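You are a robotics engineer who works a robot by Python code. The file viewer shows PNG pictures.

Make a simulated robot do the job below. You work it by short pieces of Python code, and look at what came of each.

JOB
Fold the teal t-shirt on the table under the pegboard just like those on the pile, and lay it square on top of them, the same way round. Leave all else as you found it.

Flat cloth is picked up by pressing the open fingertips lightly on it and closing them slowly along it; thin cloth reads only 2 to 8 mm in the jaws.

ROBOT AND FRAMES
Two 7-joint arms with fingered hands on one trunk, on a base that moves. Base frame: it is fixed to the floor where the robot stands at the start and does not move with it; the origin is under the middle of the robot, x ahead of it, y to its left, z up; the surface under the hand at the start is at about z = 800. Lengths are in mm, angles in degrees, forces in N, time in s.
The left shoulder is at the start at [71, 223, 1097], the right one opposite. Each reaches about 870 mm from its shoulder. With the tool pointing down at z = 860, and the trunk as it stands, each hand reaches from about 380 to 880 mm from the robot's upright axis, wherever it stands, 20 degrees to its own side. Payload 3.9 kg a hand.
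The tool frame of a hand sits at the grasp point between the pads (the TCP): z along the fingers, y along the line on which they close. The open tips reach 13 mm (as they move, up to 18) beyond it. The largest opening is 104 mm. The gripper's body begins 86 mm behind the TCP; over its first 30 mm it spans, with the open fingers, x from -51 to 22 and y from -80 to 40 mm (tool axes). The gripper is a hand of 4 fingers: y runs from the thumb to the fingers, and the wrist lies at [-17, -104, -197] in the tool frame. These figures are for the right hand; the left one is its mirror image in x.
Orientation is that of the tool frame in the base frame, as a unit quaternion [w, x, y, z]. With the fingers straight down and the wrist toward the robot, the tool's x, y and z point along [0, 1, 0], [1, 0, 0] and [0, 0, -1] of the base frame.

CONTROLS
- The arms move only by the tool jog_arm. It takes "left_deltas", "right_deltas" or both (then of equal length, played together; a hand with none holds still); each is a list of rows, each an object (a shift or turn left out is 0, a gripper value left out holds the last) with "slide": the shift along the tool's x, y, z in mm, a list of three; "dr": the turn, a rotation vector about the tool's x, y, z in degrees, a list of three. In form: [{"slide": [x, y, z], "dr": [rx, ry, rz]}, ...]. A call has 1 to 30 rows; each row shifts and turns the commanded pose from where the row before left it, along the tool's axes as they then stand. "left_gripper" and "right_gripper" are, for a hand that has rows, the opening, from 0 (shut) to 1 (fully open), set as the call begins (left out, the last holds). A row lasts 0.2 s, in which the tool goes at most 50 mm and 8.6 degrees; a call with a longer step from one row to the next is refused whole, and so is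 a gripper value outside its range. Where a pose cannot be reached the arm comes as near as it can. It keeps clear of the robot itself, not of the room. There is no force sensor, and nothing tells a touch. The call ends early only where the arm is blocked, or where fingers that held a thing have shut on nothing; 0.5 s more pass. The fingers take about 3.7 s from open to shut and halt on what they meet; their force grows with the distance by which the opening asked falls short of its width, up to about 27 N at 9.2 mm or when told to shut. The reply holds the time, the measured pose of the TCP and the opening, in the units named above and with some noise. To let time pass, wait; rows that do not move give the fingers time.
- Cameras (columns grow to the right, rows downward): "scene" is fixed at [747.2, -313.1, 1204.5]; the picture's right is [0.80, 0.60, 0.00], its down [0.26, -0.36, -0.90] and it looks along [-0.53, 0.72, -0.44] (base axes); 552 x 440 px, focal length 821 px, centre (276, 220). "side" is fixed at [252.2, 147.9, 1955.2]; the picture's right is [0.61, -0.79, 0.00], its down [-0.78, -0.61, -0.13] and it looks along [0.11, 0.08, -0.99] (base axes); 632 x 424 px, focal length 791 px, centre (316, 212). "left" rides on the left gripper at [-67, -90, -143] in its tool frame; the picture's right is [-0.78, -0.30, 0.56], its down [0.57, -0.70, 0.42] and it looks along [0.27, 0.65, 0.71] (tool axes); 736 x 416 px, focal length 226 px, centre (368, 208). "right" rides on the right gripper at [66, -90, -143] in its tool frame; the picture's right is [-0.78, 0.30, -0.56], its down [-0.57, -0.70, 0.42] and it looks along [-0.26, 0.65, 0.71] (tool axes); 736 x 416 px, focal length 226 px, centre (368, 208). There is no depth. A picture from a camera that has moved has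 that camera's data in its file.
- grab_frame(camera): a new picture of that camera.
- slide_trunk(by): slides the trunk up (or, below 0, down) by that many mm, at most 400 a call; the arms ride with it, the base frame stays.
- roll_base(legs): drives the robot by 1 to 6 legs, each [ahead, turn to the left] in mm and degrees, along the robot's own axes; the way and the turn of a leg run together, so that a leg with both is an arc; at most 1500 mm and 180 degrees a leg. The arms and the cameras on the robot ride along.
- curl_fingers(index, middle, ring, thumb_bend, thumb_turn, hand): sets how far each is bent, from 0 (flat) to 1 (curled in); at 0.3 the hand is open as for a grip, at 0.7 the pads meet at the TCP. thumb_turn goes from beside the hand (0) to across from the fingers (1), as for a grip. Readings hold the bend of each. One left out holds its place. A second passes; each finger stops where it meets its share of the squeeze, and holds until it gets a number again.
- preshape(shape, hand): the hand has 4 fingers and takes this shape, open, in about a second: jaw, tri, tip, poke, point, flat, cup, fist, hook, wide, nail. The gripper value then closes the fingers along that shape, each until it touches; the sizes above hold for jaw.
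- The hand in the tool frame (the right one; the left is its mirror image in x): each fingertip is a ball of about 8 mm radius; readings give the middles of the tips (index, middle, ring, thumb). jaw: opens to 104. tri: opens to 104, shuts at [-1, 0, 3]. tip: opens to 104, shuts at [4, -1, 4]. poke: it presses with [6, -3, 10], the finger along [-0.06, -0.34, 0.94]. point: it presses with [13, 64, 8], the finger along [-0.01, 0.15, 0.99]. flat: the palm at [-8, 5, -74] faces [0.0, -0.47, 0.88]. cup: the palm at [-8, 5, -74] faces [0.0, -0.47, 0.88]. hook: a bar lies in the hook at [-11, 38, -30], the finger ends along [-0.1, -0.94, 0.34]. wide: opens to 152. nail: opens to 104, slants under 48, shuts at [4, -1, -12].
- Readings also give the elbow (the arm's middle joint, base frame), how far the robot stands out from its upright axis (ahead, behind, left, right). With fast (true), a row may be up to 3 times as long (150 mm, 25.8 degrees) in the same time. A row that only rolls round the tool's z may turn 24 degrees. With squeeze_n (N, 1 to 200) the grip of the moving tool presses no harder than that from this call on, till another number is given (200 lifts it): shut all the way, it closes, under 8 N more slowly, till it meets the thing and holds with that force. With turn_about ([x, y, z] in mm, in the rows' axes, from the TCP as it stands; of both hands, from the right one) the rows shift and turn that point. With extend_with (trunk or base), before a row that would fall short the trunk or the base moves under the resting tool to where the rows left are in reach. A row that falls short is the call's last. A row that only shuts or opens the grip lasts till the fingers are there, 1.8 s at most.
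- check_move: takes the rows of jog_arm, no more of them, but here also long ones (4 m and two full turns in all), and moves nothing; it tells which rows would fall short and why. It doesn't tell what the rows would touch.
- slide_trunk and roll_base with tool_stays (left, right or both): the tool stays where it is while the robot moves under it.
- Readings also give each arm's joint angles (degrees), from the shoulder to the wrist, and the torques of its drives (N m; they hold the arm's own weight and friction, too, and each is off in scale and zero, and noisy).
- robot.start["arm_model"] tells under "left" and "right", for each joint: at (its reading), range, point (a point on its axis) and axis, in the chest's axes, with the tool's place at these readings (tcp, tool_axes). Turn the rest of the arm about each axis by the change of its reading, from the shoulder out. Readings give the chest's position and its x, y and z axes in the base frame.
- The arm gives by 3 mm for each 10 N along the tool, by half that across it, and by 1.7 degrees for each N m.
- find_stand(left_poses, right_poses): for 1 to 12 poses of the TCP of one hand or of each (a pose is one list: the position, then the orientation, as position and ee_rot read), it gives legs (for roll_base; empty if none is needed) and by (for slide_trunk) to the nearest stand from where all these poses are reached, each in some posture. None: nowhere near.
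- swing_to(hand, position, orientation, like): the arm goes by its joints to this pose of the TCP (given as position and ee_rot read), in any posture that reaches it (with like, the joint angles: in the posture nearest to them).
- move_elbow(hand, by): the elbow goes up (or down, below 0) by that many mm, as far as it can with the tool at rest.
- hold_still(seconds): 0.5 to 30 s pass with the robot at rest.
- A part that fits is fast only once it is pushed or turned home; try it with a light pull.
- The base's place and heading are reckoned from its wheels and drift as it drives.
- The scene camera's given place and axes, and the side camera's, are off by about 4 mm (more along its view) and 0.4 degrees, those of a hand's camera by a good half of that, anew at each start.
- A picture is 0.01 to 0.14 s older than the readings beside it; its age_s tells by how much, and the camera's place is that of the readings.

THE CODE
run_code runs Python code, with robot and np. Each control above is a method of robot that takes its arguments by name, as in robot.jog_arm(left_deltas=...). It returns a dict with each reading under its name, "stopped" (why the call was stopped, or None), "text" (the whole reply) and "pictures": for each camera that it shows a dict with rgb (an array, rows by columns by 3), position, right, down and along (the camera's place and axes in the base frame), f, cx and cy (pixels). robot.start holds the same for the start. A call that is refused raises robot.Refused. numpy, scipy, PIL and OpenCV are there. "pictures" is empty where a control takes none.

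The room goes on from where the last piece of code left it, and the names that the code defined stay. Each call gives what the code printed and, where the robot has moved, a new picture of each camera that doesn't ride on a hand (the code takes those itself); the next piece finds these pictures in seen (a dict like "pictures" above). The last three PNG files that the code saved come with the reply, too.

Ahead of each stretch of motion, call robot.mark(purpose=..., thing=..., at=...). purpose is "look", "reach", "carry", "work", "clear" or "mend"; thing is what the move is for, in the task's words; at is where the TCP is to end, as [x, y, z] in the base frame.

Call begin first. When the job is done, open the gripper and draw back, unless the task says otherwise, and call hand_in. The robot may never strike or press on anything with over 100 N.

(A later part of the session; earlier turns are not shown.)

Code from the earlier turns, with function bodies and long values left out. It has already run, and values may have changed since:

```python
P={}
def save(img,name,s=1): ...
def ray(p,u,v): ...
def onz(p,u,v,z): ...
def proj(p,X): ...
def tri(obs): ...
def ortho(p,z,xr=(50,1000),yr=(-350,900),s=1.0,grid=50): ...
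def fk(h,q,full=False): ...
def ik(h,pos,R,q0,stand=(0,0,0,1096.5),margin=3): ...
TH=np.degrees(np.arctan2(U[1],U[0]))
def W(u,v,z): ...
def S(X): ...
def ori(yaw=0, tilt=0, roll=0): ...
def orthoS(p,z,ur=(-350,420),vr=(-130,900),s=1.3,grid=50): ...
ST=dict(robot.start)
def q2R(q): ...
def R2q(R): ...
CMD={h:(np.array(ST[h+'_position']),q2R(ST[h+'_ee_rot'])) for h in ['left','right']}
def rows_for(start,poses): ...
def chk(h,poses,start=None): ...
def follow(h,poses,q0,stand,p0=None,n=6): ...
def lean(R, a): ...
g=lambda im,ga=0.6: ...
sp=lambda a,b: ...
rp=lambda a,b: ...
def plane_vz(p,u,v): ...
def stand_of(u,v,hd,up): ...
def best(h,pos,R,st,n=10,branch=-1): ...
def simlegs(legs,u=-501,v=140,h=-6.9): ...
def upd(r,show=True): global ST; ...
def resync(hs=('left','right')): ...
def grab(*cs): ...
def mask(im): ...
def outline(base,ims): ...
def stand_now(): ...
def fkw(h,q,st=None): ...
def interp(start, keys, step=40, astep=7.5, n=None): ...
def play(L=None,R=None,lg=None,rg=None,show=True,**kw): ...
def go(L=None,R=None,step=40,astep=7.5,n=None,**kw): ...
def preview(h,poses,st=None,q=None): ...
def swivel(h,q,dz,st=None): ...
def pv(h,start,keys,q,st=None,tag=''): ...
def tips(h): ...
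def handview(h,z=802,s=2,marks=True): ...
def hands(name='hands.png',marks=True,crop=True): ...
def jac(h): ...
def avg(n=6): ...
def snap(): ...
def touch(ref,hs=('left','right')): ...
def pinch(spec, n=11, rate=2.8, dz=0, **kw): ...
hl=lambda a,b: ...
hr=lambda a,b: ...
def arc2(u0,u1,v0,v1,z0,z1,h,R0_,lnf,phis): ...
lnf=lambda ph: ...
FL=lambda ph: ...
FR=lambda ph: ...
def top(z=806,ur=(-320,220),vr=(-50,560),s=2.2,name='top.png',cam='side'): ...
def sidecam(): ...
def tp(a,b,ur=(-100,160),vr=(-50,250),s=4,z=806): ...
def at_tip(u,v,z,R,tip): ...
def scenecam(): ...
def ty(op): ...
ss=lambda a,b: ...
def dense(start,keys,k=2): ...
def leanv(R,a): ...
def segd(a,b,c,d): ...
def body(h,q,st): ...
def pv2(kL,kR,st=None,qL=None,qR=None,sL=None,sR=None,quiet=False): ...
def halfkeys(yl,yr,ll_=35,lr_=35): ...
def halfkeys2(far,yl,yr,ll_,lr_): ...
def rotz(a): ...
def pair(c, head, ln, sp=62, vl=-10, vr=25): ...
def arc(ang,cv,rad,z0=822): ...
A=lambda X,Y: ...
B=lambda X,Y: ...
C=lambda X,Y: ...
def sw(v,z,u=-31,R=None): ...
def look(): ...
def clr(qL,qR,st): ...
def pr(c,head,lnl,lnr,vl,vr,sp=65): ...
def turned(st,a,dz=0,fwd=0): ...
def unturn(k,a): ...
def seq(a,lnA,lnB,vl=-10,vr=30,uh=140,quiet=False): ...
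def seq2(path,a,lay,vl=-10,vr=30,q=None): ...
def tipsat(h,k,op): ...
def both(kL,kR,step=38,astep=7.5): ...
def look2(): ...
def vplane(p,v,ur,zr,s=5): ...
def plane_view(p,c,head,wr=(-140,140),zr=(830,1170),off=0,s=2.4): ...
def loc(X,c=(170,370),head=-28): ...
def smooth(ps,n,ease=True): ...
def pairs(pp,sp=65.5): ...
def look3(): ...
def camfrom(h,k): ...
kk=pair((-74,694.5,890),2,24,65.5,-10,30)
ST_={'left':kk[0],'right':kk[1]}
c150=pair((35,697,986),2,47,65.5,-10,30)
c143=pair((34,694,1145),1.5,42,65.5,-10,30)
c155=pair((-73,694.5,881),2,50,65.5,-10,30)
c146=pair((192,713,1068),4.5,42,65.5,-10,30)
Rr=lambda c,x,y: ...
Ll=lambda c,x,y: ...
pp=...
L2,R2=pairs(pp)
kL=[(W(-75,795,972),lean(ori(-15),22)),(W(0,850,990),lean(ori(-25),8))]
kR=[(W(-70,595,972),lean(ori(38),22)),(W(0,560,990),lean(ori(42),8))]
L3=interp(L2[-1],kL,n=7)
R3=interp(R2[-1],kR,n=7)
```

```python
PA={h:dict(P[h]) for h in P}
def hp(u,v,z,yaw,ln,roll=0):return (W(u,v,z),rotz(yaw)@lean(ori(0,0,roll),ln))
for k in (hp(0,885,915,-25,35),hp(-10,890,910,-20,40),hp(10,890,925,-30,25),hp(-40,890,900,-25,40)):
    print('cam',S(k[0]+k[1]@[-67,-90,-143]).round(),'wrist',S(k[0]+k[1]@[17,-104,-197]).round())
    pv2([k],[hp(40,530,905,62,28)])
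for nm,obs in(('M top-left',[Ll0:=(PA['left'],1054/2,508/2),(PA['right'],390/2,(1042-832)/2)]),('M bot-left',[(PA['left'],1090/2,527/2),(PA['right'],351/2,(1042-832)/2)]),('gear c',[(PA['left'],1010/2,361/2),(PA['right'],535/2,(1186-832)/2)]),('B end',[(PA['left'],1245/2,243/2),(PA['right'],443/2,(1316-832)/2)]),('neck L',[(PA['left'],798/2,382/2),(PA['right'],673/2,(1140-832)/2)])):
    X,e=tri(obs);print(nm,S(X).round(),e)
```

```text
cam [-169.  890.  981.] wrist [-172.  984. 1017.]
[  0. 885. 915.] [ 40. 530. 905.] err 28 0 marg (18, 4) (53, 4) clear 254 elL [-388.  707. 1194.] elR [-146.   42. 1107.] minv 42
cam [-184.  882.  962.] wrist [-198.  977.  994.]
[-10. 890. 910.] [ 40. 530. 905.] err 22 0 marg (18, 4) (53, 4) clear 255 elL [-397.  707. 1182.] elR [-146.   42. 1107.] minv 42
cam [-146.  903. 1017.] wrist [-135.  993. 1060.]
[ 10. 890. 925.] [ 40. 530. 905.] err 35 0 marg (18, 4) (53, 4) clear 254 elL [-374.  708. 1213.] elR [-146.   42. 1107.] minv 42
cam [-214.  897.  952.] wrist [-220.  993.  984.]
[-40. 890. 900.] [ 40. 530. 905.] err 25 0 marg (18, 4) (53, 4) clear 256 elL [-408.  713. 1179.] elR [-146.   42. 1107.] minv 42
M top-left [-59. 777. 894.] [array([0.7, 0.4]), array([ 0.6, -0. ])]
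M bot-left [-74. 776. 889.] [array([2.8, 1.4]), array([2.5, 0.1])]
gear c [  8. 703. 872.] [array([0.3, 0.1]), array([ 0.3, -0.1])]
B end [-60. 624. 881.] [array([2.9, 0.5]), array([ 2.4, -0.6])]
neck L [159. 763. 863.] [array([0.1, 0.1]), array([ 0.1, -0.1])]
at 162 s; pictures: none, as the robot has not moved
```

```python
sc_=scenecam()
for px in((0,182),(120,207),(135,211),(165,204),(0,315),(100,245),(207,100)):print('floor',px,S(onz(sc_,*px,0)).round())
for px in((0,325),(150,225),(345,102),(440,117)):print('table edge',px,S(onz(sc_,*px,800)).round())
for px in((0,935),(275,1000)):print('skirt R',S(onz(PA['right'],px[0]/2,(px[1]-832)/2,0)).round())
for px in((825,735),(740,615)):print('plate',S(onz(PA['left'],px[0]/2,px[1]/2,806)).round())
for px in((1015,790),(900,655),(1000,830)):print('tank z650',S(onz(PA['left'],px[0]/2,px[1]/2,650)).round())
print(ST['stands out'],ST['chest position'],ST['trunk travel left (down, up)'])
for h in('left','right'):print(h,S(fkw(h,np.array(ST[h+'_joint angles']))[2]).round())
import os;print([f for f in os.listdir('.')])
p0=robot.start['pictures'];save(np.vstack([p0['left']['rgb'],p0['right']['rgb']]),'s.png',1.5)
```

```text
floor (0, 182) [-2039.  1629.     0.]
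floor (120, 207) [-1520.  1679.     0.]
floor (135, 211) [-1455.  1680.    -0.]
floor (165, 204) [-1400.  1776.     0.]
floor (0, 315) [-1363.   988.     0.]
floor (100, 245) [-1395.  1431.     0.]
floor (207, 100) [-1923.  2807.     0.]
table edge (0, 325) [-308.  145.  800.]
table edge (150, 225) [-314.  369.  800.]
table edge (345, 102) [-314.  866.  800.]
table edge (440, 117) [-160.  872.  800.]
skirt R [-334. 1742.    0.]
skirt R [  13. 1743.    0.]
plate [  4. 955. 806.]
plate [113. 951. 806.]
tank z650 [-61. 925. 650.]
tank z650 [ 56. 911. 650.]
tank z650 [-66. 954. 650.]
[800.0, 240.0, 440.0, 410.0] [-24.9, 132.5, 1317.5] [-770.0, 170.0]
left [[-531.  441. 1318.]
 [-551.  507. 1326.]
 [-522.  583. 1295.]
 [-426.  750. 1228.]
 [-327.  803. 1212.]
 [-116.  910. 1173.]
 [ -80.  896. 1134.]]
right [[-370.  180. 1318.]
 [-322.  130. 1323.]
 [-248.  121. 1278.]
 [ -77.  131. 1167.]
 [ -80.  242. 1145.]
 [ -94.  479. 1175.]
 [ -63.  501. 1135.]]
['ho.png', 'now.json', '.link', 'r1.png', 'r.png', 'cmp.png', '.new', 'pile.png', 'pile_o.png', 'a.png', 'top.png', 'pile_l.png', '.mark', 'o_left.png', 'c.png', 's.png', 'h.png', 'scene.png', 'sc.png', 'p.png', '.shown', 'z1.png', 's1.png', 'v.png', 'l.png', 'pr.png', 'hands.png', 'pile_o2.png', 'printed.txt', 'left.png', 'pics', 'z2.png', 'o.png', 'o_side.png', 'side.png', 'b.png', 'right.png']
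at 162 s; pictures: s.png
```

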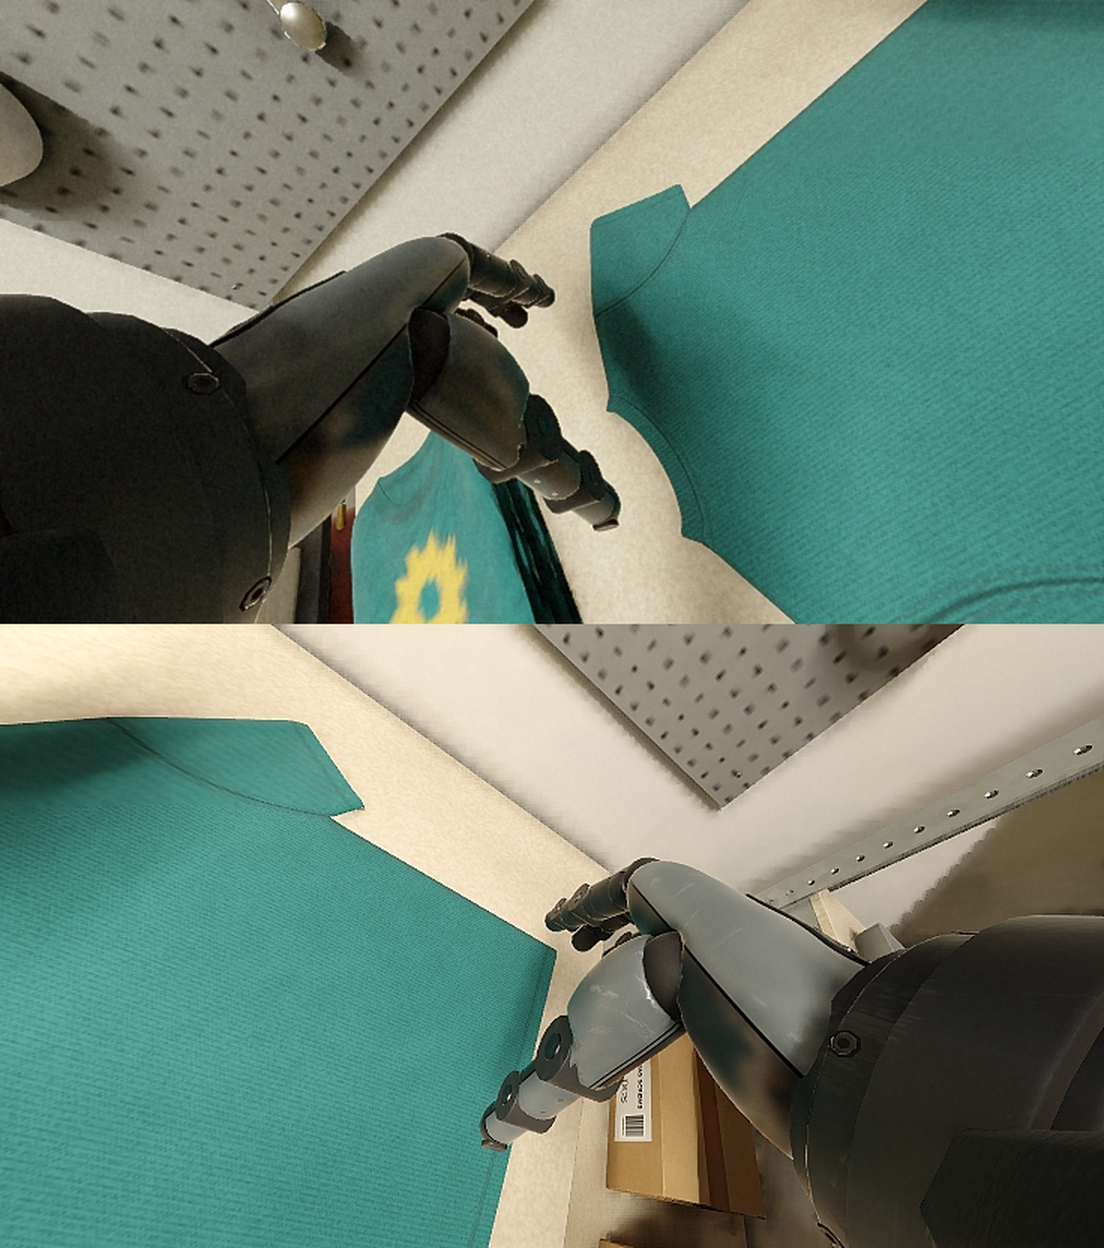

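```python
def stand(u,v,h,cz):
    X=W(u,v,0);return (X[0],X[1],h+TH,cz)
print(stand_now(),S(np.r_[stand_now()[:2],0]))
def ride(k,s0,s1):
    M=rotz(s1[2]-s0[2]);return (M@(k[0]-[s0[0],s0[1],s0[3]])+[s1[0],s1[1],s1[3]],M@k[1])
s0=stand_now();F=stand(-520,540,10,s0[3])
# poses wanted on arrival, brought back to the present stand
aL=hp(-70,850,1030,-15,10);aR=hp(60,640,1000,22,5)
bL,bR=ride(aL,F,s0),ride(aR,F,s0);print(S(bL[0]).round(),S(bR[0]).round())
qL,qR=pv2([bL],[bR])
for cz in (s0[3],s0[3]-80):
    print('--- cz',cz);F=stand(-520,540,10,cz);N=stand(-648,517,10,cz)
    ks=[hp(130,700,930,15,-12),hp(148,706,866,12,-18),hp(125,706,960,12,-10),hp(40,705,1040,12,0)]
    q1=pv('right',ride(aR,stand(-520,540,10,s0[3]),F),ks,qR,F,'F')
    q2=pv('right',ride(ks[-1],F,N),[hp(-180,703,1000,15,10),hp(-270,700,900,20,20),hp(-298,700,830,25,22)],q1,N,'N')
    print('K1');k1=pr((-280,700,815),3,5,5,-12,28,62);k0=pr((-270,700,900),3,5,5,-12,28,62)
    q3=pv2([k0[0],k1[0]],[k0[1],k1[1]],N,qL,q2)
    mid=pr((-120,702,1000),3,-5,-5,-12,28,62);q3=pv2([mid[0]],[mid[1]],N,*q3)
    k2=pr((112,708,895),3,-28,-28,-12,28,62);print('K2');pv2([k2[0]],[k2[1]],F,*q3)
```

```text
(-24.9, 132.5, np.float64(38.45489692101225), 1317.5) [-509.82566421  274.11711654    0.        ]
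[-206.  728. 1030.] [  -7.  581. 1000.]
[-206.  728. 1030.] [  -7.  581. 1000.] err 0 0 marg (9, 4) (38, 4) clear 149 elL [-693.  748. 1231.] elR [ -76.  136. 1168.] minv 131
--- cz 1317.5
F [130. 700. 930.] elbow [-146  400 1191] min v 282 max v 400 err 0 margin 34 j 2
F [148. 706. 866.] elbow [-171  490 1221] min v 426 max v 490 err 12 margin 17 j 2
F [125. 706. 960.] elbow [-175  516 1258] min v 512 max v 516 err 33 margin 3 j 2
F [  40.  705. 1040.] elbow [-214  566 1294] min v 530 max v 566 err 113 margin 3 j 2
N [-180.  703. 1000.] elbow [-429  353 1051] min v 353 max v 380 err 0 margin 24 j 2
N [-270.  700.  900.] elbow [-480  289 1034] min v 289 max v 337 err 0 margin 34 j 2
N [-298.  700.  830.] elbow [-484  277 1034] min v 277 max v 283 err 0 margin 37 j 2
K1
[-273.  762.  900.] [-267.  638.  900.] err 0 0 marg (14, 4) (29, 4) clear 23 elL [-692.  961. 1133.] elR [-444.  234. 1053.] minv 234
[-283.  762.  815.] [-277.  638.  815.] err 0 0 marg (29, 4) (43, 4) clear 23 elL [-703.  928. 1105.] elR [-460.  237. 1047.] minv 233
[-123.  764. 1000.] [-117.  640. 1000.] err 0 0 marg (28, 4) (33, 6) clear 23 elL [-511.  960. 1144.] elR [-336.  275. 1107.] minv 238
K2
[109. 770. 895.] [115. 646. 895.] err 0 0 marg (41, 2) (31, 2) clear 23 elL [-232.  846. 1182.] elR [-157.  400. 1173.] minv 306
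--- cz 1237.5
F [130. 700. 930.] elbow [-131  383 1136] min v 280 max v 383 err 0 margin 39 j 2
F [148. 706. 866.] elbow [-150  456 1145] min v 401 max v 456 err 0 margin 25 j 2
F [125. 706. 960.] elbow [-127  381 1143] min v 381 max v 425 err 0 margin 35 j 6
F [  40.  705. 1040.] elbow [-127  338 1136] min v 338 max v 364 err 0 margin 20 j 6
N [-180.  703. 1000.] elbow [-273  312 1100] min v 310 max v 312 err 0 margin 18 j 6
N [-270.  700.  900.] elbow [-304  301 1056] min v 301 max v 307 err 0 margin 21 j 6
N [-298.  700.  830.] elbow [-319  298 1041] min v 298 max v 299 err 0 margin 28 j 6
K1
[-273.  762.  900.] [-267.  638.  900.] err 0 0 marg (3, 4) (14, 4) clear 23 elL [-719.  822.  974.] elR [-283.  231. 1107.] minv 231
[-283.  762.  815.] [-277.  638.  815.] err 0 0 marg (13, 4) (26, 4) clear 23 elL [-748.  808.  982.] elR [-302.  237. 1075.] minv 232
[-123.  764. 1000.] [-117.  640. 1000.] err 0 0 marg (15, 6) (28, 4) clear 23 elL [-482.  838.  993.] elR [-250.  228. 1198.] minv 222
K2
[109. 770. 895.] [115. 646. 895.] err 0 0 marg (24, 6) (49, 6) clear 23 elL [-237.  819. 1083.] elR [-116.  344. 1166.] minv 258
at 162 s; pictures: none, as the robot has not moved
```

```python
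s0=stand_now();F0=stand(-518,555,12,s0[3]);F=stand(-518,555,12,s0[3]-45)
aL=hp(-30,865,1065,-15,10);aR=hp(75,660,1010,22,0)
bL,bR=ride(aL,F0,s0),ride(aR,F0,s0);print(S(bL[0]).round(),S(bR[0]).round())
qL,qR=pv2([bL],[bR])
ks=[hp(140,700,915,18,-10),hp(148,706,866,18,-16),hp(125,706,960,18,-8),hp(40,705,1040,18,5)]
q1=pv('right',ride(aR,F0,F),ks,qR,F,'F')
N=stand(-645,528,12,F[3])
q2=pv('right',ride(ks[-1],F,N),[hp(-180,703,1000,20,15),hp(-270,700,900,25,22),hp(-298,700,830,28,25)],q1,N,'N')
k1=pr((-280,700,815),3,5,5,-12,28,62);k0=pr((-270,700,900),3,5,5,-12,28,62)
q3=pv2([k0[0],k1[0]],[k0[1],k1[1]],N,qL,q2)
mid=pr((-120,702,1000),3,-5,-5,-12,28,62);q3=pv2([mid[0]],[mid[1]],N,*q3)
k2=pr((112,708,895),3,-28,-28,-12,28,62);pv2([k2[0]],[k2[1]],F,*q3)
b=S(np.r_[ST['robot x, y, heading'][:2],0]);h0=ST['robot x, y, heading'][2]-TH
d=np.array([-518,555])-b[:2];h1=np.degrees(np.arctan2(d[1],d[0]));legs=[[0,round(h1-h0,1)],[round(float(np.linalg.norm(d))),0],[0,round(12-h1,1)]];print(b,h0,legs)
# hand sweep
for nm,k in(('L',bL),('R',bR)):
    print(nm,[S(ride(k,s0,stand(*b[:2],h,s0[3]))[0])[:2].round().tolist() for h in(45,60,75,h1)],[S(ride(k,s0,stand(-518,555,h,s0[3]))[0])[:2].round().tolist() for h in(h1,70,50,35,22,12)])
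```

```text
[-154.  730. 1065.] [  13.  572. 1010.]
[-154.  730. 1065.] [  13.  572. 1010.] err 0 0 marg (14, 4) (40, 4) clear 136 elL [-642.  770. 1235.] elR [ -69.  141. 1180.] minv 132
F [140. 700. 915.] elbow [-129  382 1149] min v 303 max v 382 err 0 margin 43 j 2
F [148. 706. 866.] elbow [-138  436 1152] min v 405 max v 436 err 0 margin 33 j 2
F [125. 706. 960.] elbow [-125  367 1156] min v 367 max v 411 err 0 margin 41 j 6
F [  40.  705. 1040.] elbow [-133  317 1146] min v 317 max v 349 err 0 margin 28 j 6
N [-180.  703. 1000.] elbow [-284  294 1107] min v 289 max v 294 err 0 margin 25 j 6
N [-270.  700.  900.] elbow [-323  281 1066] min v 281 max v 289 err 0 margin 30 j 4
N [-298.  700.  830.] elbow [-342  285 1049] min v 281 max v 285 err 0 margin 36 j 6
[-273.  762.  900.] [-267.  638.  900.] err 0 0 marg (7, 4) (16, 4) clear 23 elL [-673.  995. 1109.] elR [-301.  228. 1111.] minv 228
[-283.  762.  815.] [-277.  638.  815.] err 0 0 marg (20, 4) (29, 4) clear 23 elL [-690.  968. 1080.] elR [-321.  236. 1084.] minv 230
[-123.  764. 1000.] [-117.  640. 1000.] err 0 0 marg (25, 4) (27, 4) clear 23 elL [-495.  981. 1124.] elR [-253.  229. 1204.] minv 224
[109. 770. 895.] [115. 646. 895.] err 0 0 marg (38, 6) (51, 6) clear 23 elL [-232.  873. 1153.] elR [-115.  346. 1180.] minv 262
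[-509.22175748  272.43328262    0.        ] 31.365311633921763 [[0, np.float64(60.4)], [283, 0], [0, np.float64(-79.8)]]
L [[-269.0, 798.0], [-413.0, 843.0], [-564.0, 848.0], [-728.0, 808.0]] [[-736.0, 1090.0], [-522.0, 1133.0], [-324.0, 1100.0], [-190.0, 1031.0], [-91.0, 945.0], [-30.0, 865.0]]
R [[-69.0, 683.0], [-190.0, 783.0], [-334.0, 848.0], [-507.0, 875.0]] [[-516.0, 1157.0], [-293.0, 1114.0], [-115.0, 1003.0], [-13.0, 883.0], [48.0, 761.0], [75.0, 660.0]]
at 162 s; pictures: none, as the robot has not moved
```

```python
for px in((392,903),(312,868)):print('box base',S(onz(PA['right'],px[0]/2,(px[1]-832)/2,806)).round())
for px in((415,975),(622,1040)):print('plate',S(onz(PA['right'],px[0]/2,(px[1]-832)/2,806)).round())
c156=pair((-74,694.5,890),2,24,65.5,-10,30)
X,e=tri([Ll(c156,460,703),Ll(c155,463,722)]);print(S(X).round(),e)
for z in(880,930,980):print(z,S(onz(*Ll(c156,460,703),z)).round(),S(onz(*Ll(c156,545,745),z)).round())
```

```text
box base [  -4. 1032.  806.]
box base [ -55. 1035.  806.]
plate [ -1. 949. 806.]
plate [207. 951. 806.]
[ -11.  975. 1042.] [array([-23.6,  47.7]), array([ 22.3, -28.7])]
880 [ 277. 1211.  880.] [ 136. 1109.  880.]
930 [ 191. 1131.  930.] [  80. 1050.  930.]
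980 [ 105. 1050.  980.] [ 24. 991. 980.]
at 162 s; pictures: none, as the robot has not moved
```

```python
aL=hp(-15,865,1110,-15,12);aR=hp(55,655,1110,22,12)
bL,bR=ride(aL,F0,s0),ride(aR,F0,s0);qL,qR=pv2([bL],[bR])
ks=[hp(140,700,915,18,-10),hp(148,706,866,18,-16)]
q1=pv('right',ride(aR,F0,F),ks,qR,F,'F')
robot.mark(purpose="mend",thing="teal t-shirt: side flaps that unrolled while it hung",at=list(map(float,W(148,706,866))))
go([bL],[bR],step=35,rg=0.4)
grab('left');save(g(handview('left',marks=False),0.8),'h.png');print(S(P['left']['position']).round())
```

```text
[-140.  735. 1110.] [  -4.  561. 1110.] err 0 0 marg (13, 4) (24, 4) clear 133 elL [-633.  779. 1260.] elR [ -61.  116. 1197.] minv 116
F [140. 700. 915.] elbow [-130  382 1148] min v 270 max v 382 err 0 margin 43 j 2
F [148. 706. 866.] elbow [-139  436 1152] min v 405 max v 436 err 0 margin 33 j 2
t 164.1 stopped None
left uvz [-141.4  735.2 1110.5] open 31.6 q [27.6, 83.8, -38.3, 130.9, 49.4, -41.3, 40.8] elbow [-634.  784. 1295.]
right uvz [  -4.5  561.4 1110.4] open 38.1 q [48.6, 42.8, -57.2, 119.4, 19.8, -79.6, 67.7] elbow [ -61.  117. 1195.]
[-253.  660. 1232.]
at 164 s; pictures: scene, side, h.png
```

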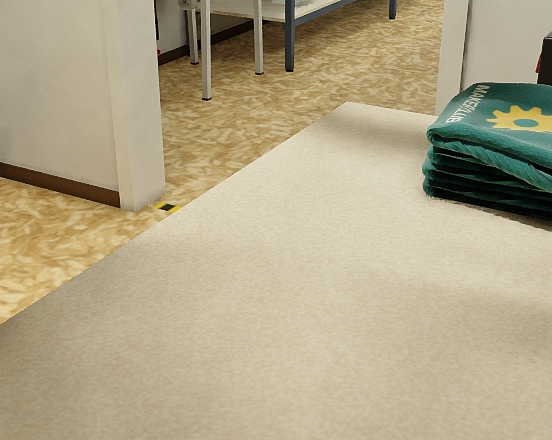

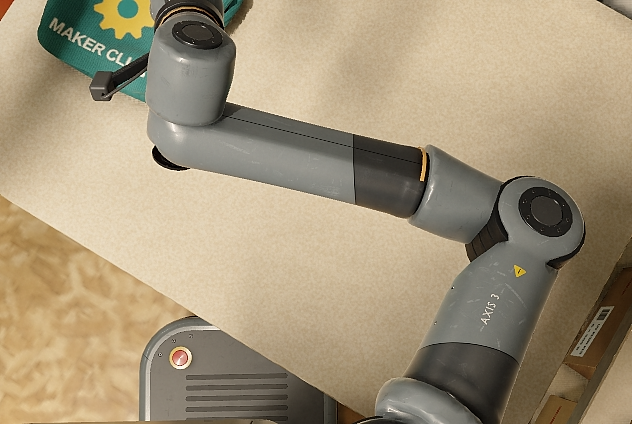

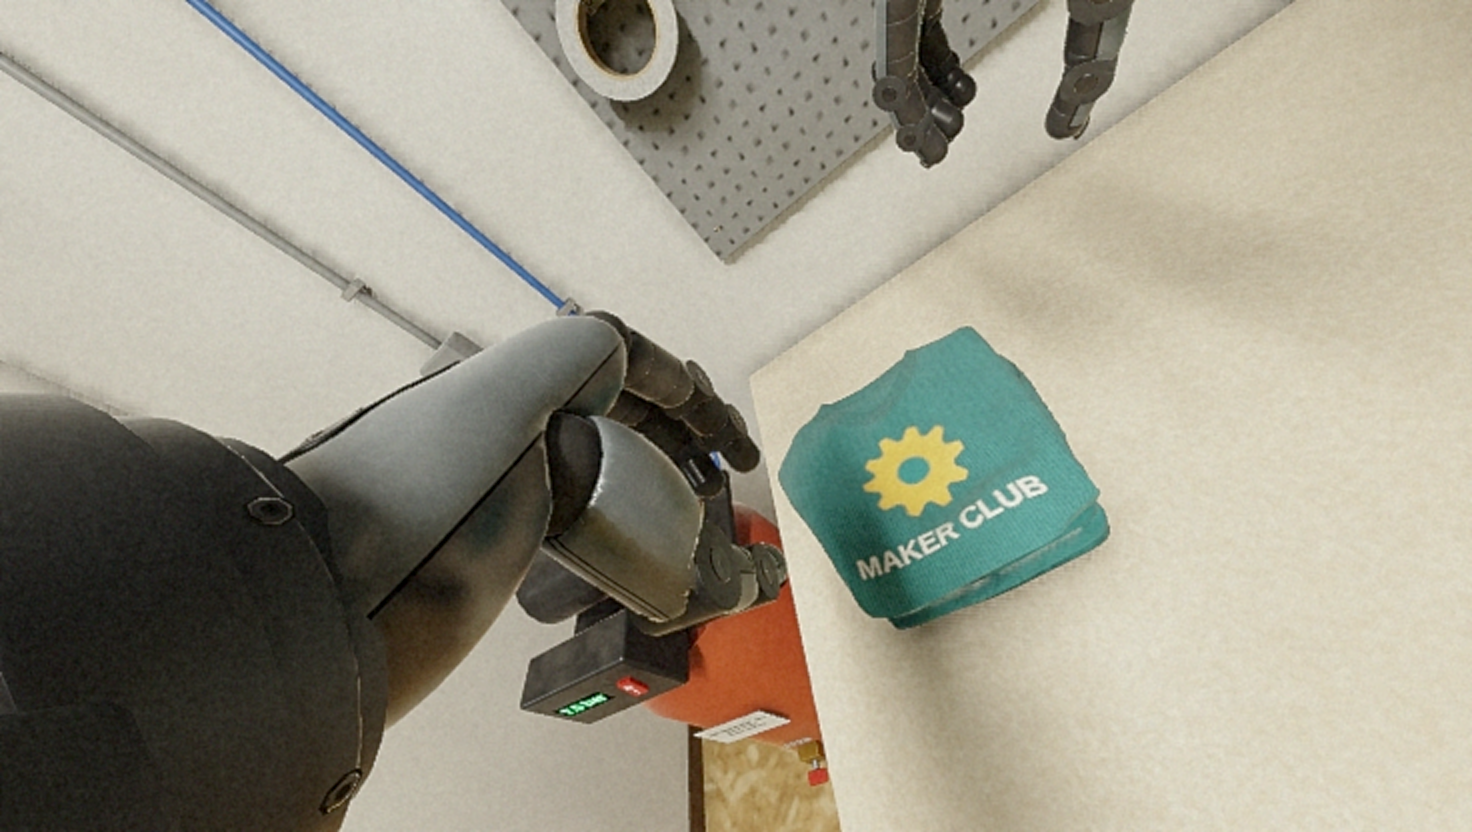

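```python
X,e=tri([(P['left'],312,328.5),(scenecam(),544,38)]);print(S(X).round(),e)
X2,e=tri([(P['left'],345,340),(scenecam(),536,103)]);print(S(X2).round(),e)
if X[2]<1040:
    r=robot.roll_base(legs=[[0,60.4],[283,0],[0,-79.8]]);upd(r);resync()
    b=S(np.r_[ST['robot x, y, heading'][:2],0]);print(b,ST['robot x, y, heading'][2]-TH,ST['chest position'])
    look3()
    save(np.hstack([g(orthoS(p,865,(-130,220),(540,880),2.4,20),0.7) for p in (P['left'],P['right'])]),'o.png')
    for h in('left','right'):print(h,S(P[h]['position']).round())
```

```text
[ -54. 1026.  902.] [array([1.7, 1.8]), array([ 2.6, -2.3])]
[ -52. 1029.  798.] [array([1.5, 1.8]), array([ 2.8, -1.9])]
t 172.3 stopped None
left uvz [  -8.4  858.3 1110.1] open 31.6 q [27.7, 83.6, -38.3, 130.8, 49.5, -41.5, 40.7] elbow [-453. 1075. 1294.]
right uvz [  58.2  647.3 1110.7] open 38.1 q [49.4, 43.4, -57.8, 119.6, 20.3, -79.4, 68.4] elbow [-147.  250. 1199.]
[-515.72282053  551.79216682    0.        ] 11.265311633921762 [-63.1, 410.6, 1317.6]
left [-139.  826. 1232.]
right [ -77.  667. 1232.]
at 172 s; pictures: scene, side, h.png, a.png, o.png
```

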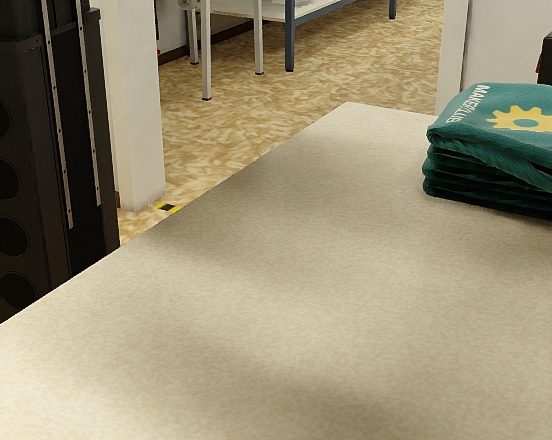

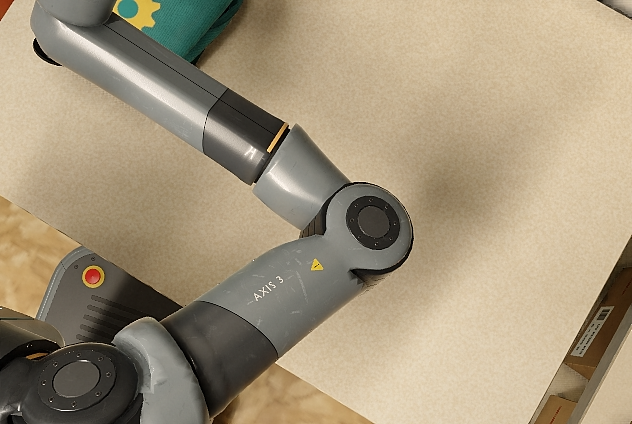

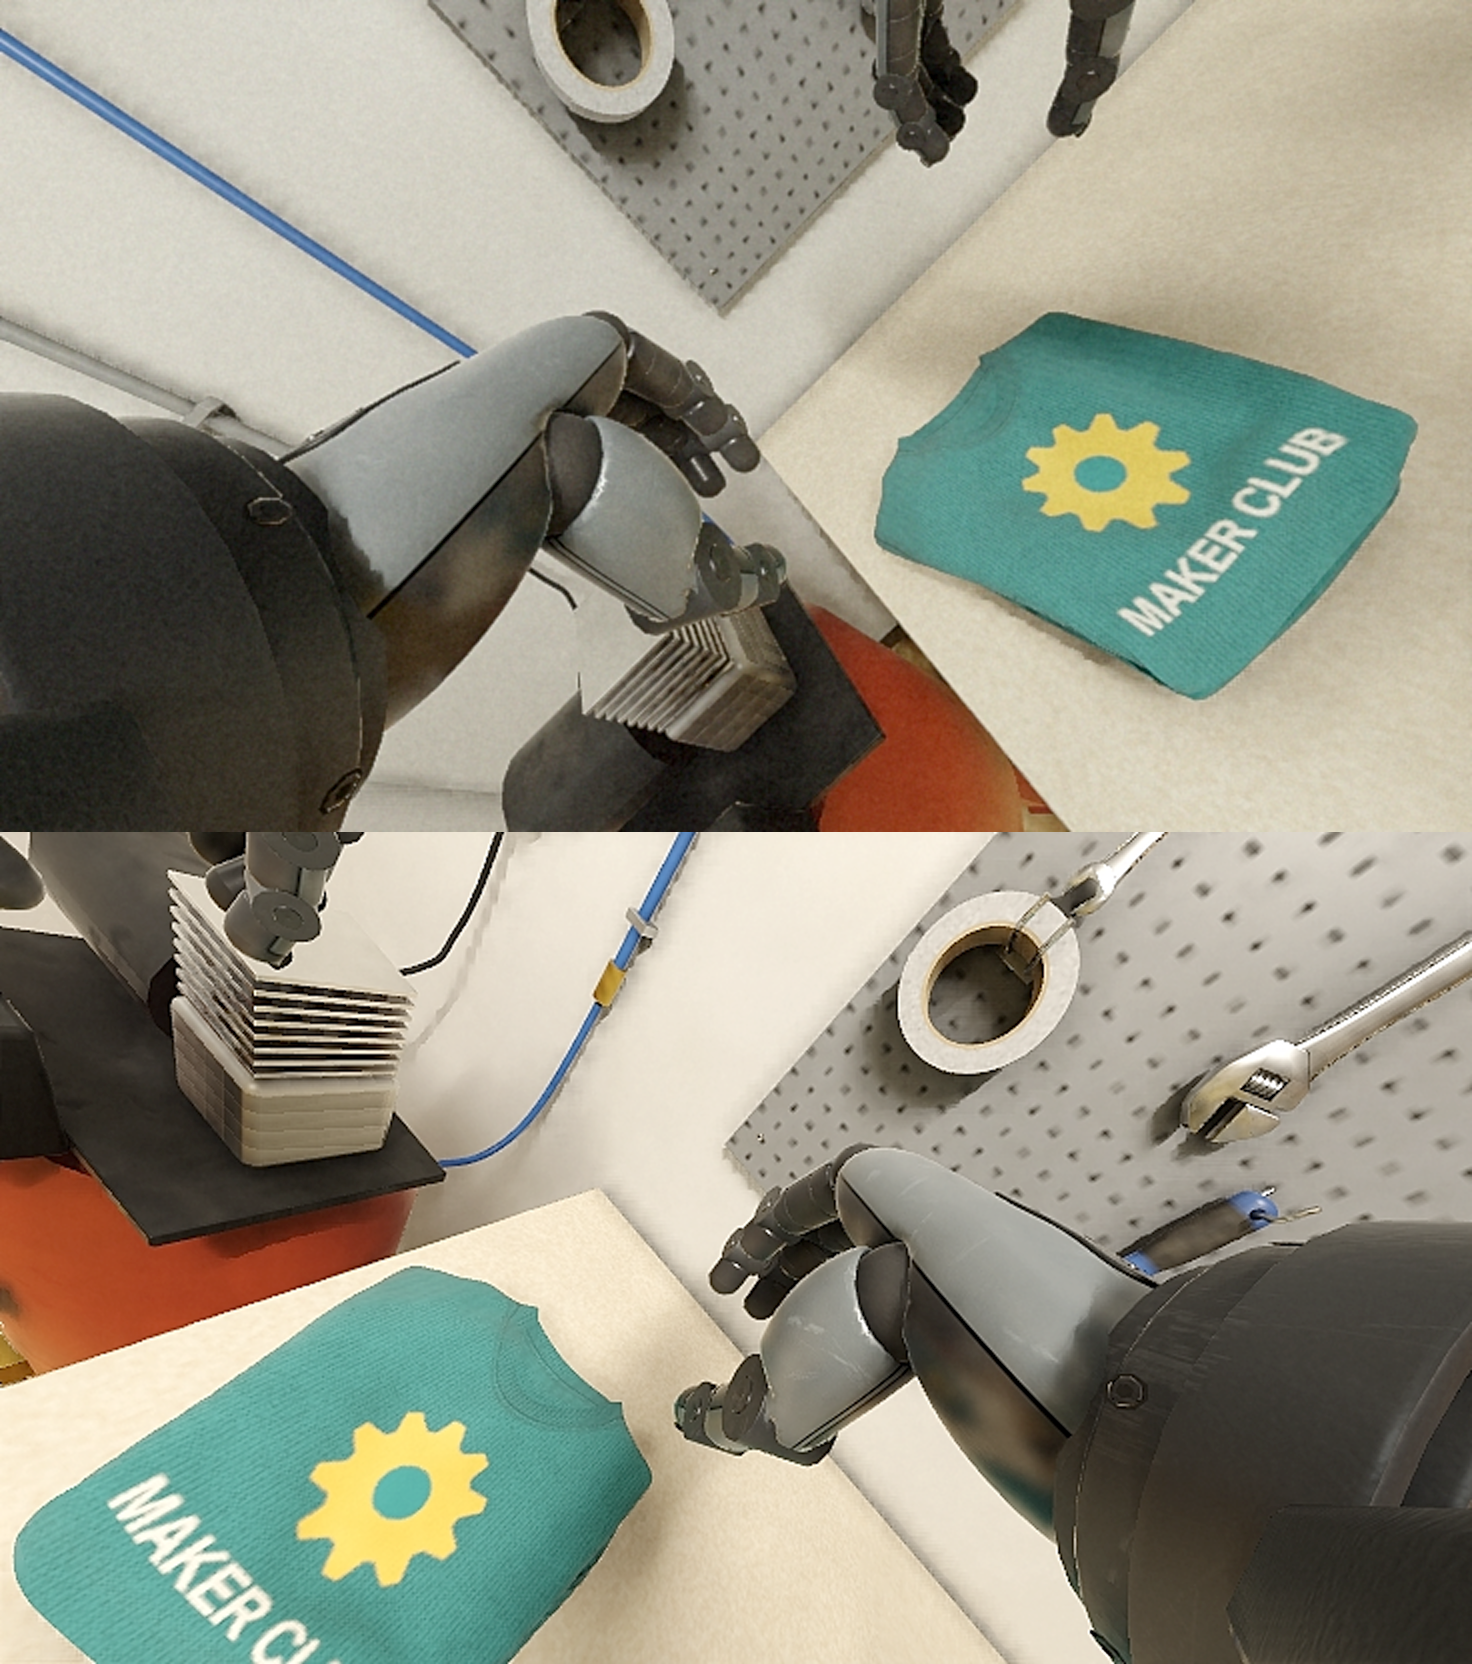

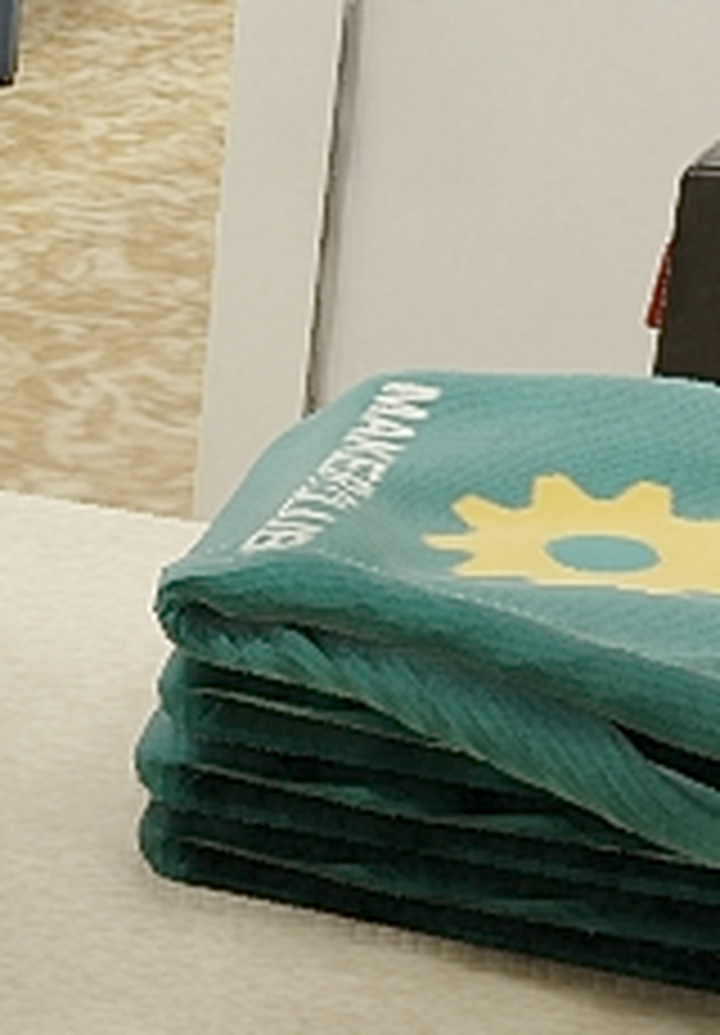

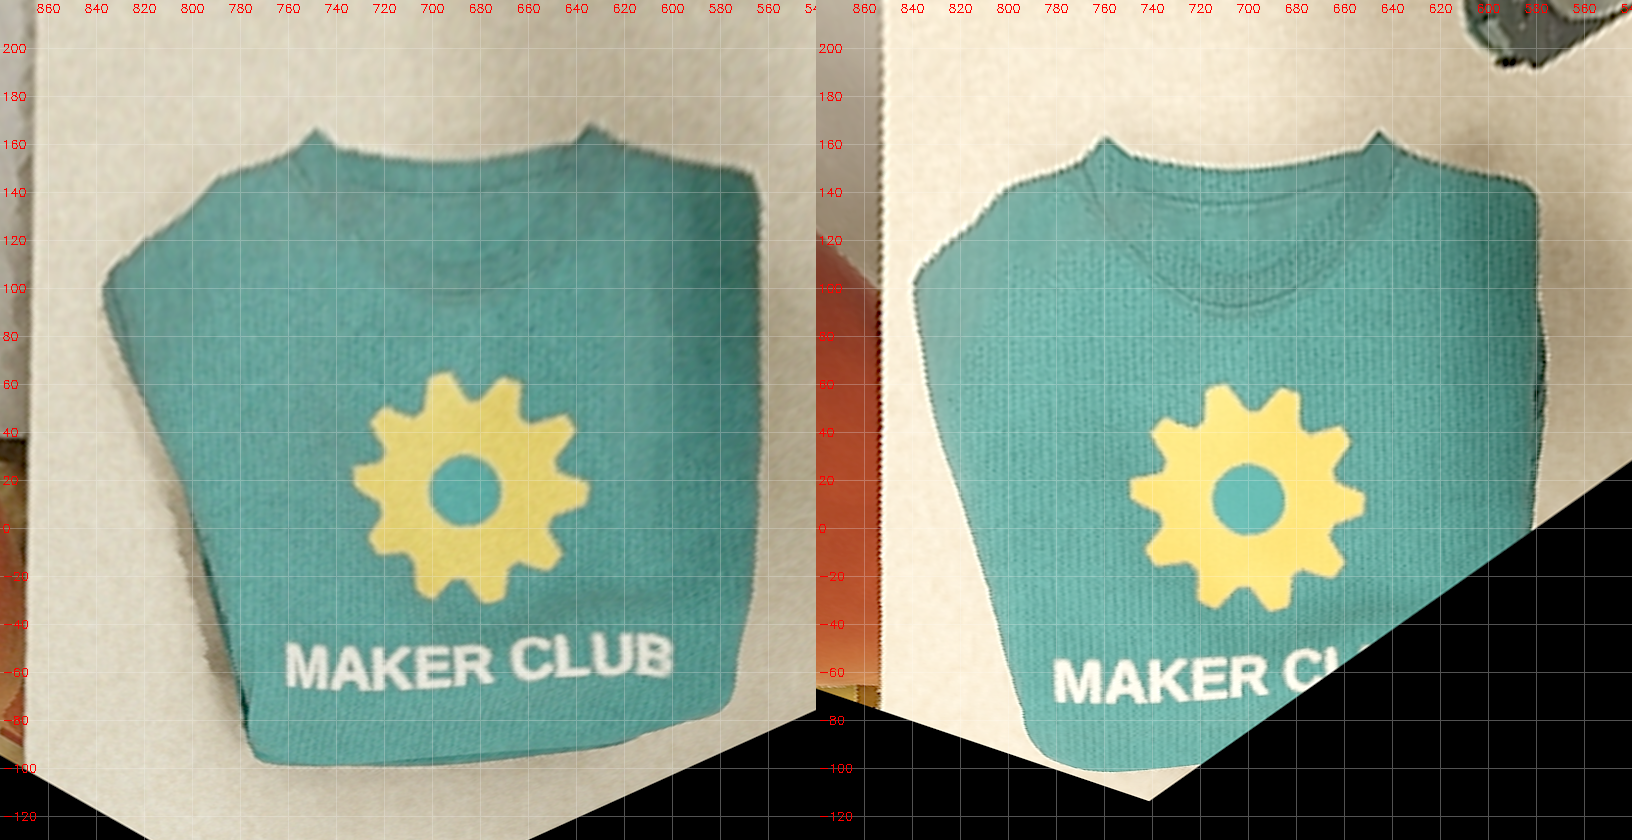

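```python
PB={h:dict(P[h]) for h in P}
r=robot.slide_trunk(by=-45);upd(r,False);resync()
ks=[hp(115,690,975,16,0),hp(142,702,905,12,-14)]
pv('right',CMD['right'],ks+[hp(142,702,866,12,-18)],np.array(ST['right_joint angles']))
go(None,ks,step=35,rg=0.3)
ref=snap();print([S(t).round(1).tolist() for t in tips('right')])
grab('left','right')
a=handview('left',marks=False,s=3);b=handview('right',z=858,s=3)
save(g(np.hstack([a[200:1000,1150:1950],b[400:1200,608:1408]]),0.8),'h.png')
save(np.hstack([g(orthoS(p,858,(80,200),(620,790),3.2,10),0.7) for p in (PB['right'],P['right'],P['left'])]),'o.png');print(S(P['right']['position']).round(),S(P['left']['position']).round())
```

```text
[115. 690. 975.] elbow [-132  330 1145] min v 267 max v 330 err 0 margin 40 j 6
 [142. 702. 905.] elbow [-132  406 1152] min v 351 max v 406 err 0 margin 37 j 2
 [142. 702. 866.] elbow [-140  437 1151] min v 420 max v 437 err 0 margin 31 j 2
t 175.2 stopped None
left uvz [  -8.2  858.9 1064.7] open 31.6 q [27.6, 83.5, -38.4, 130.8, 49.3, -41.4, 40.8] elbow [-453. 1076. 1249.]
right uvz [142.8 702.5 904.2] open 31.4 q [61.9, 14.6, -62.9, 59.6, 42.9, -70.1, 56.3] elbow [-130.  407. 1154.]
[[162.1, 715.8, 894.3], [166.7, 696.5, 894.1], [172.4, 676.2, 898.1], [119.5, 698.4, 906.8]]
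[  78.  757. 1066.] [-139.  827. 1186.]
at 175 s; pictures: scene, side, h.png, o.png
```

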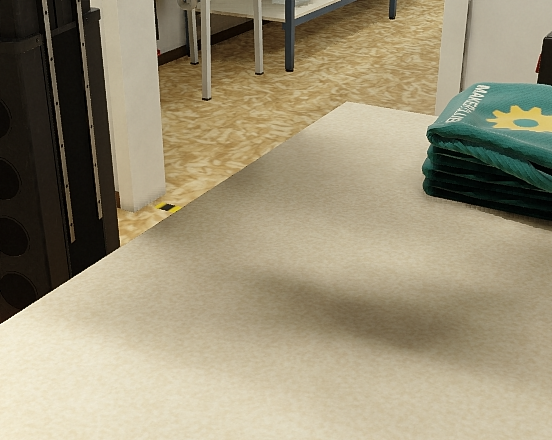

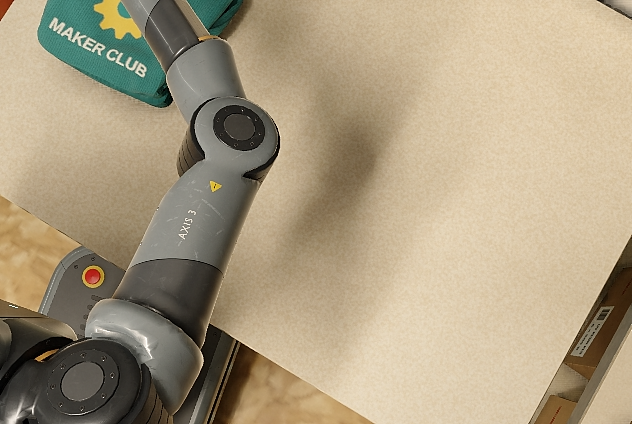

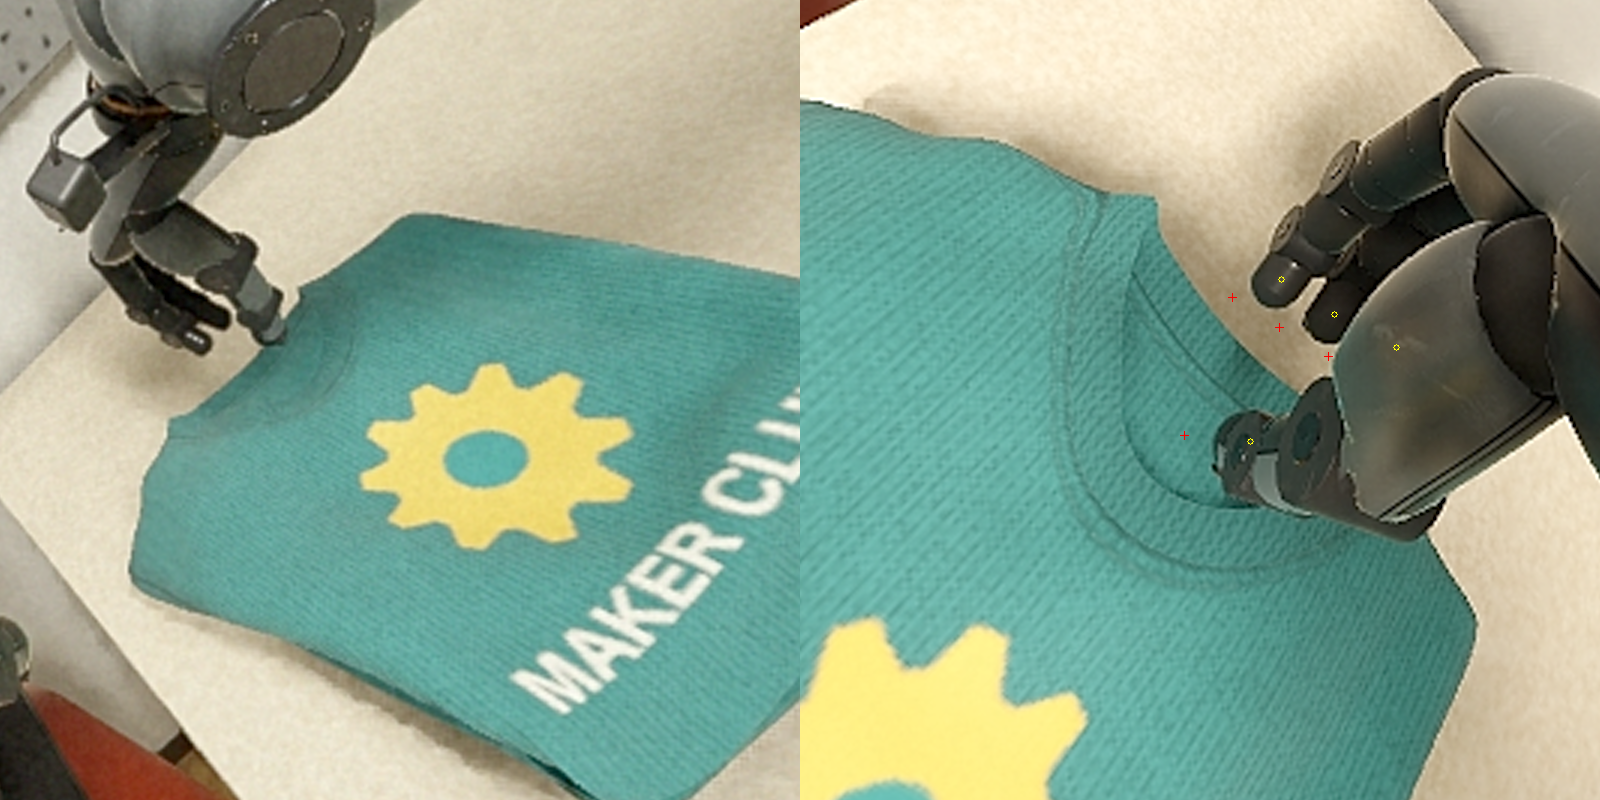

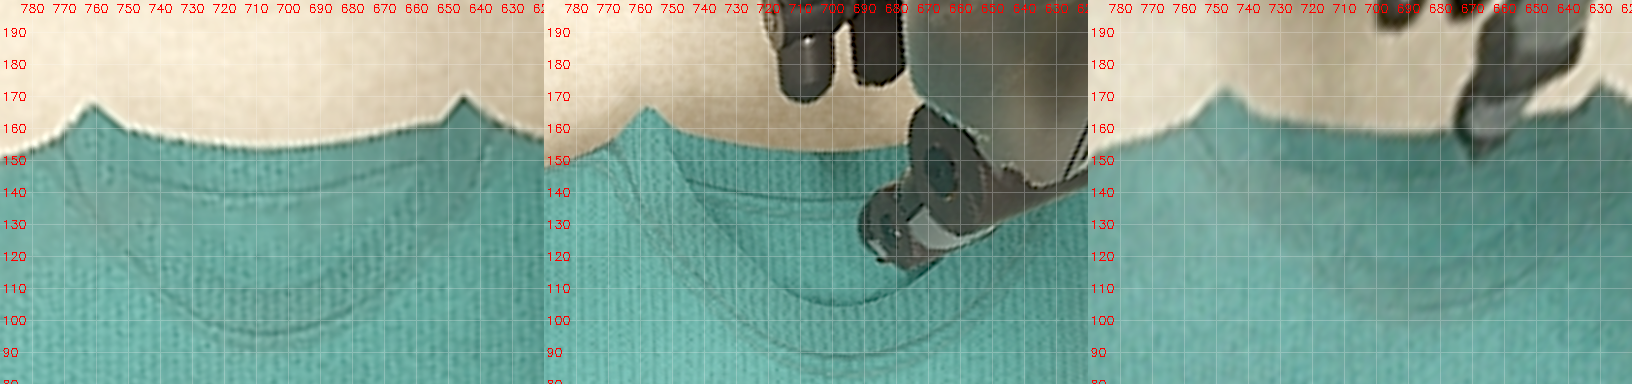

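```python
k=hp(145,702,865,7,-18)
go(None,[hp(146,702,880,8,-18),k],step=12,rg=0.25,show=False)
touch(ref,('right',));print([S(t).round(1).tolist() for t in tips('right')])
grab('right');b=handview('right',marks=False,s=3)[400:1200,608:1408]
r=pinch({'right':-12},n=7,squeeze_n=9);touch(ref,('right',))
grab('right');c=handview('right',marks=False,s=3)[400:1200,608:1408]
save(g(np.hstack([b,c]),0.8),'h.png')
```

```text
right cmd z 865.0 meas [146.2 702.2 867.8] F [2.4 1.6 6.9] open 27.2 bend [0.62, 0.6, 0.6, 0.59, 1.0] tipz [2.3, 4.5, -0.1, 2.7]
[[162.6, 713.0, 859.6], [165.9, 692.2, 857.0], [169.5, 673.5, 861.4], [124.5, 699.1, 872.1]]
right cmd z 868.7 meas [135.7 701.  870.1] F [4.3 1.7 4.6] open 23.0 bend [0.6, 0.59, 0.64, 0.63, 1.0] tipz [4.1, 3.8, 1.1, 1.9]
at 178 s; pictures: scene, side, h.png
```

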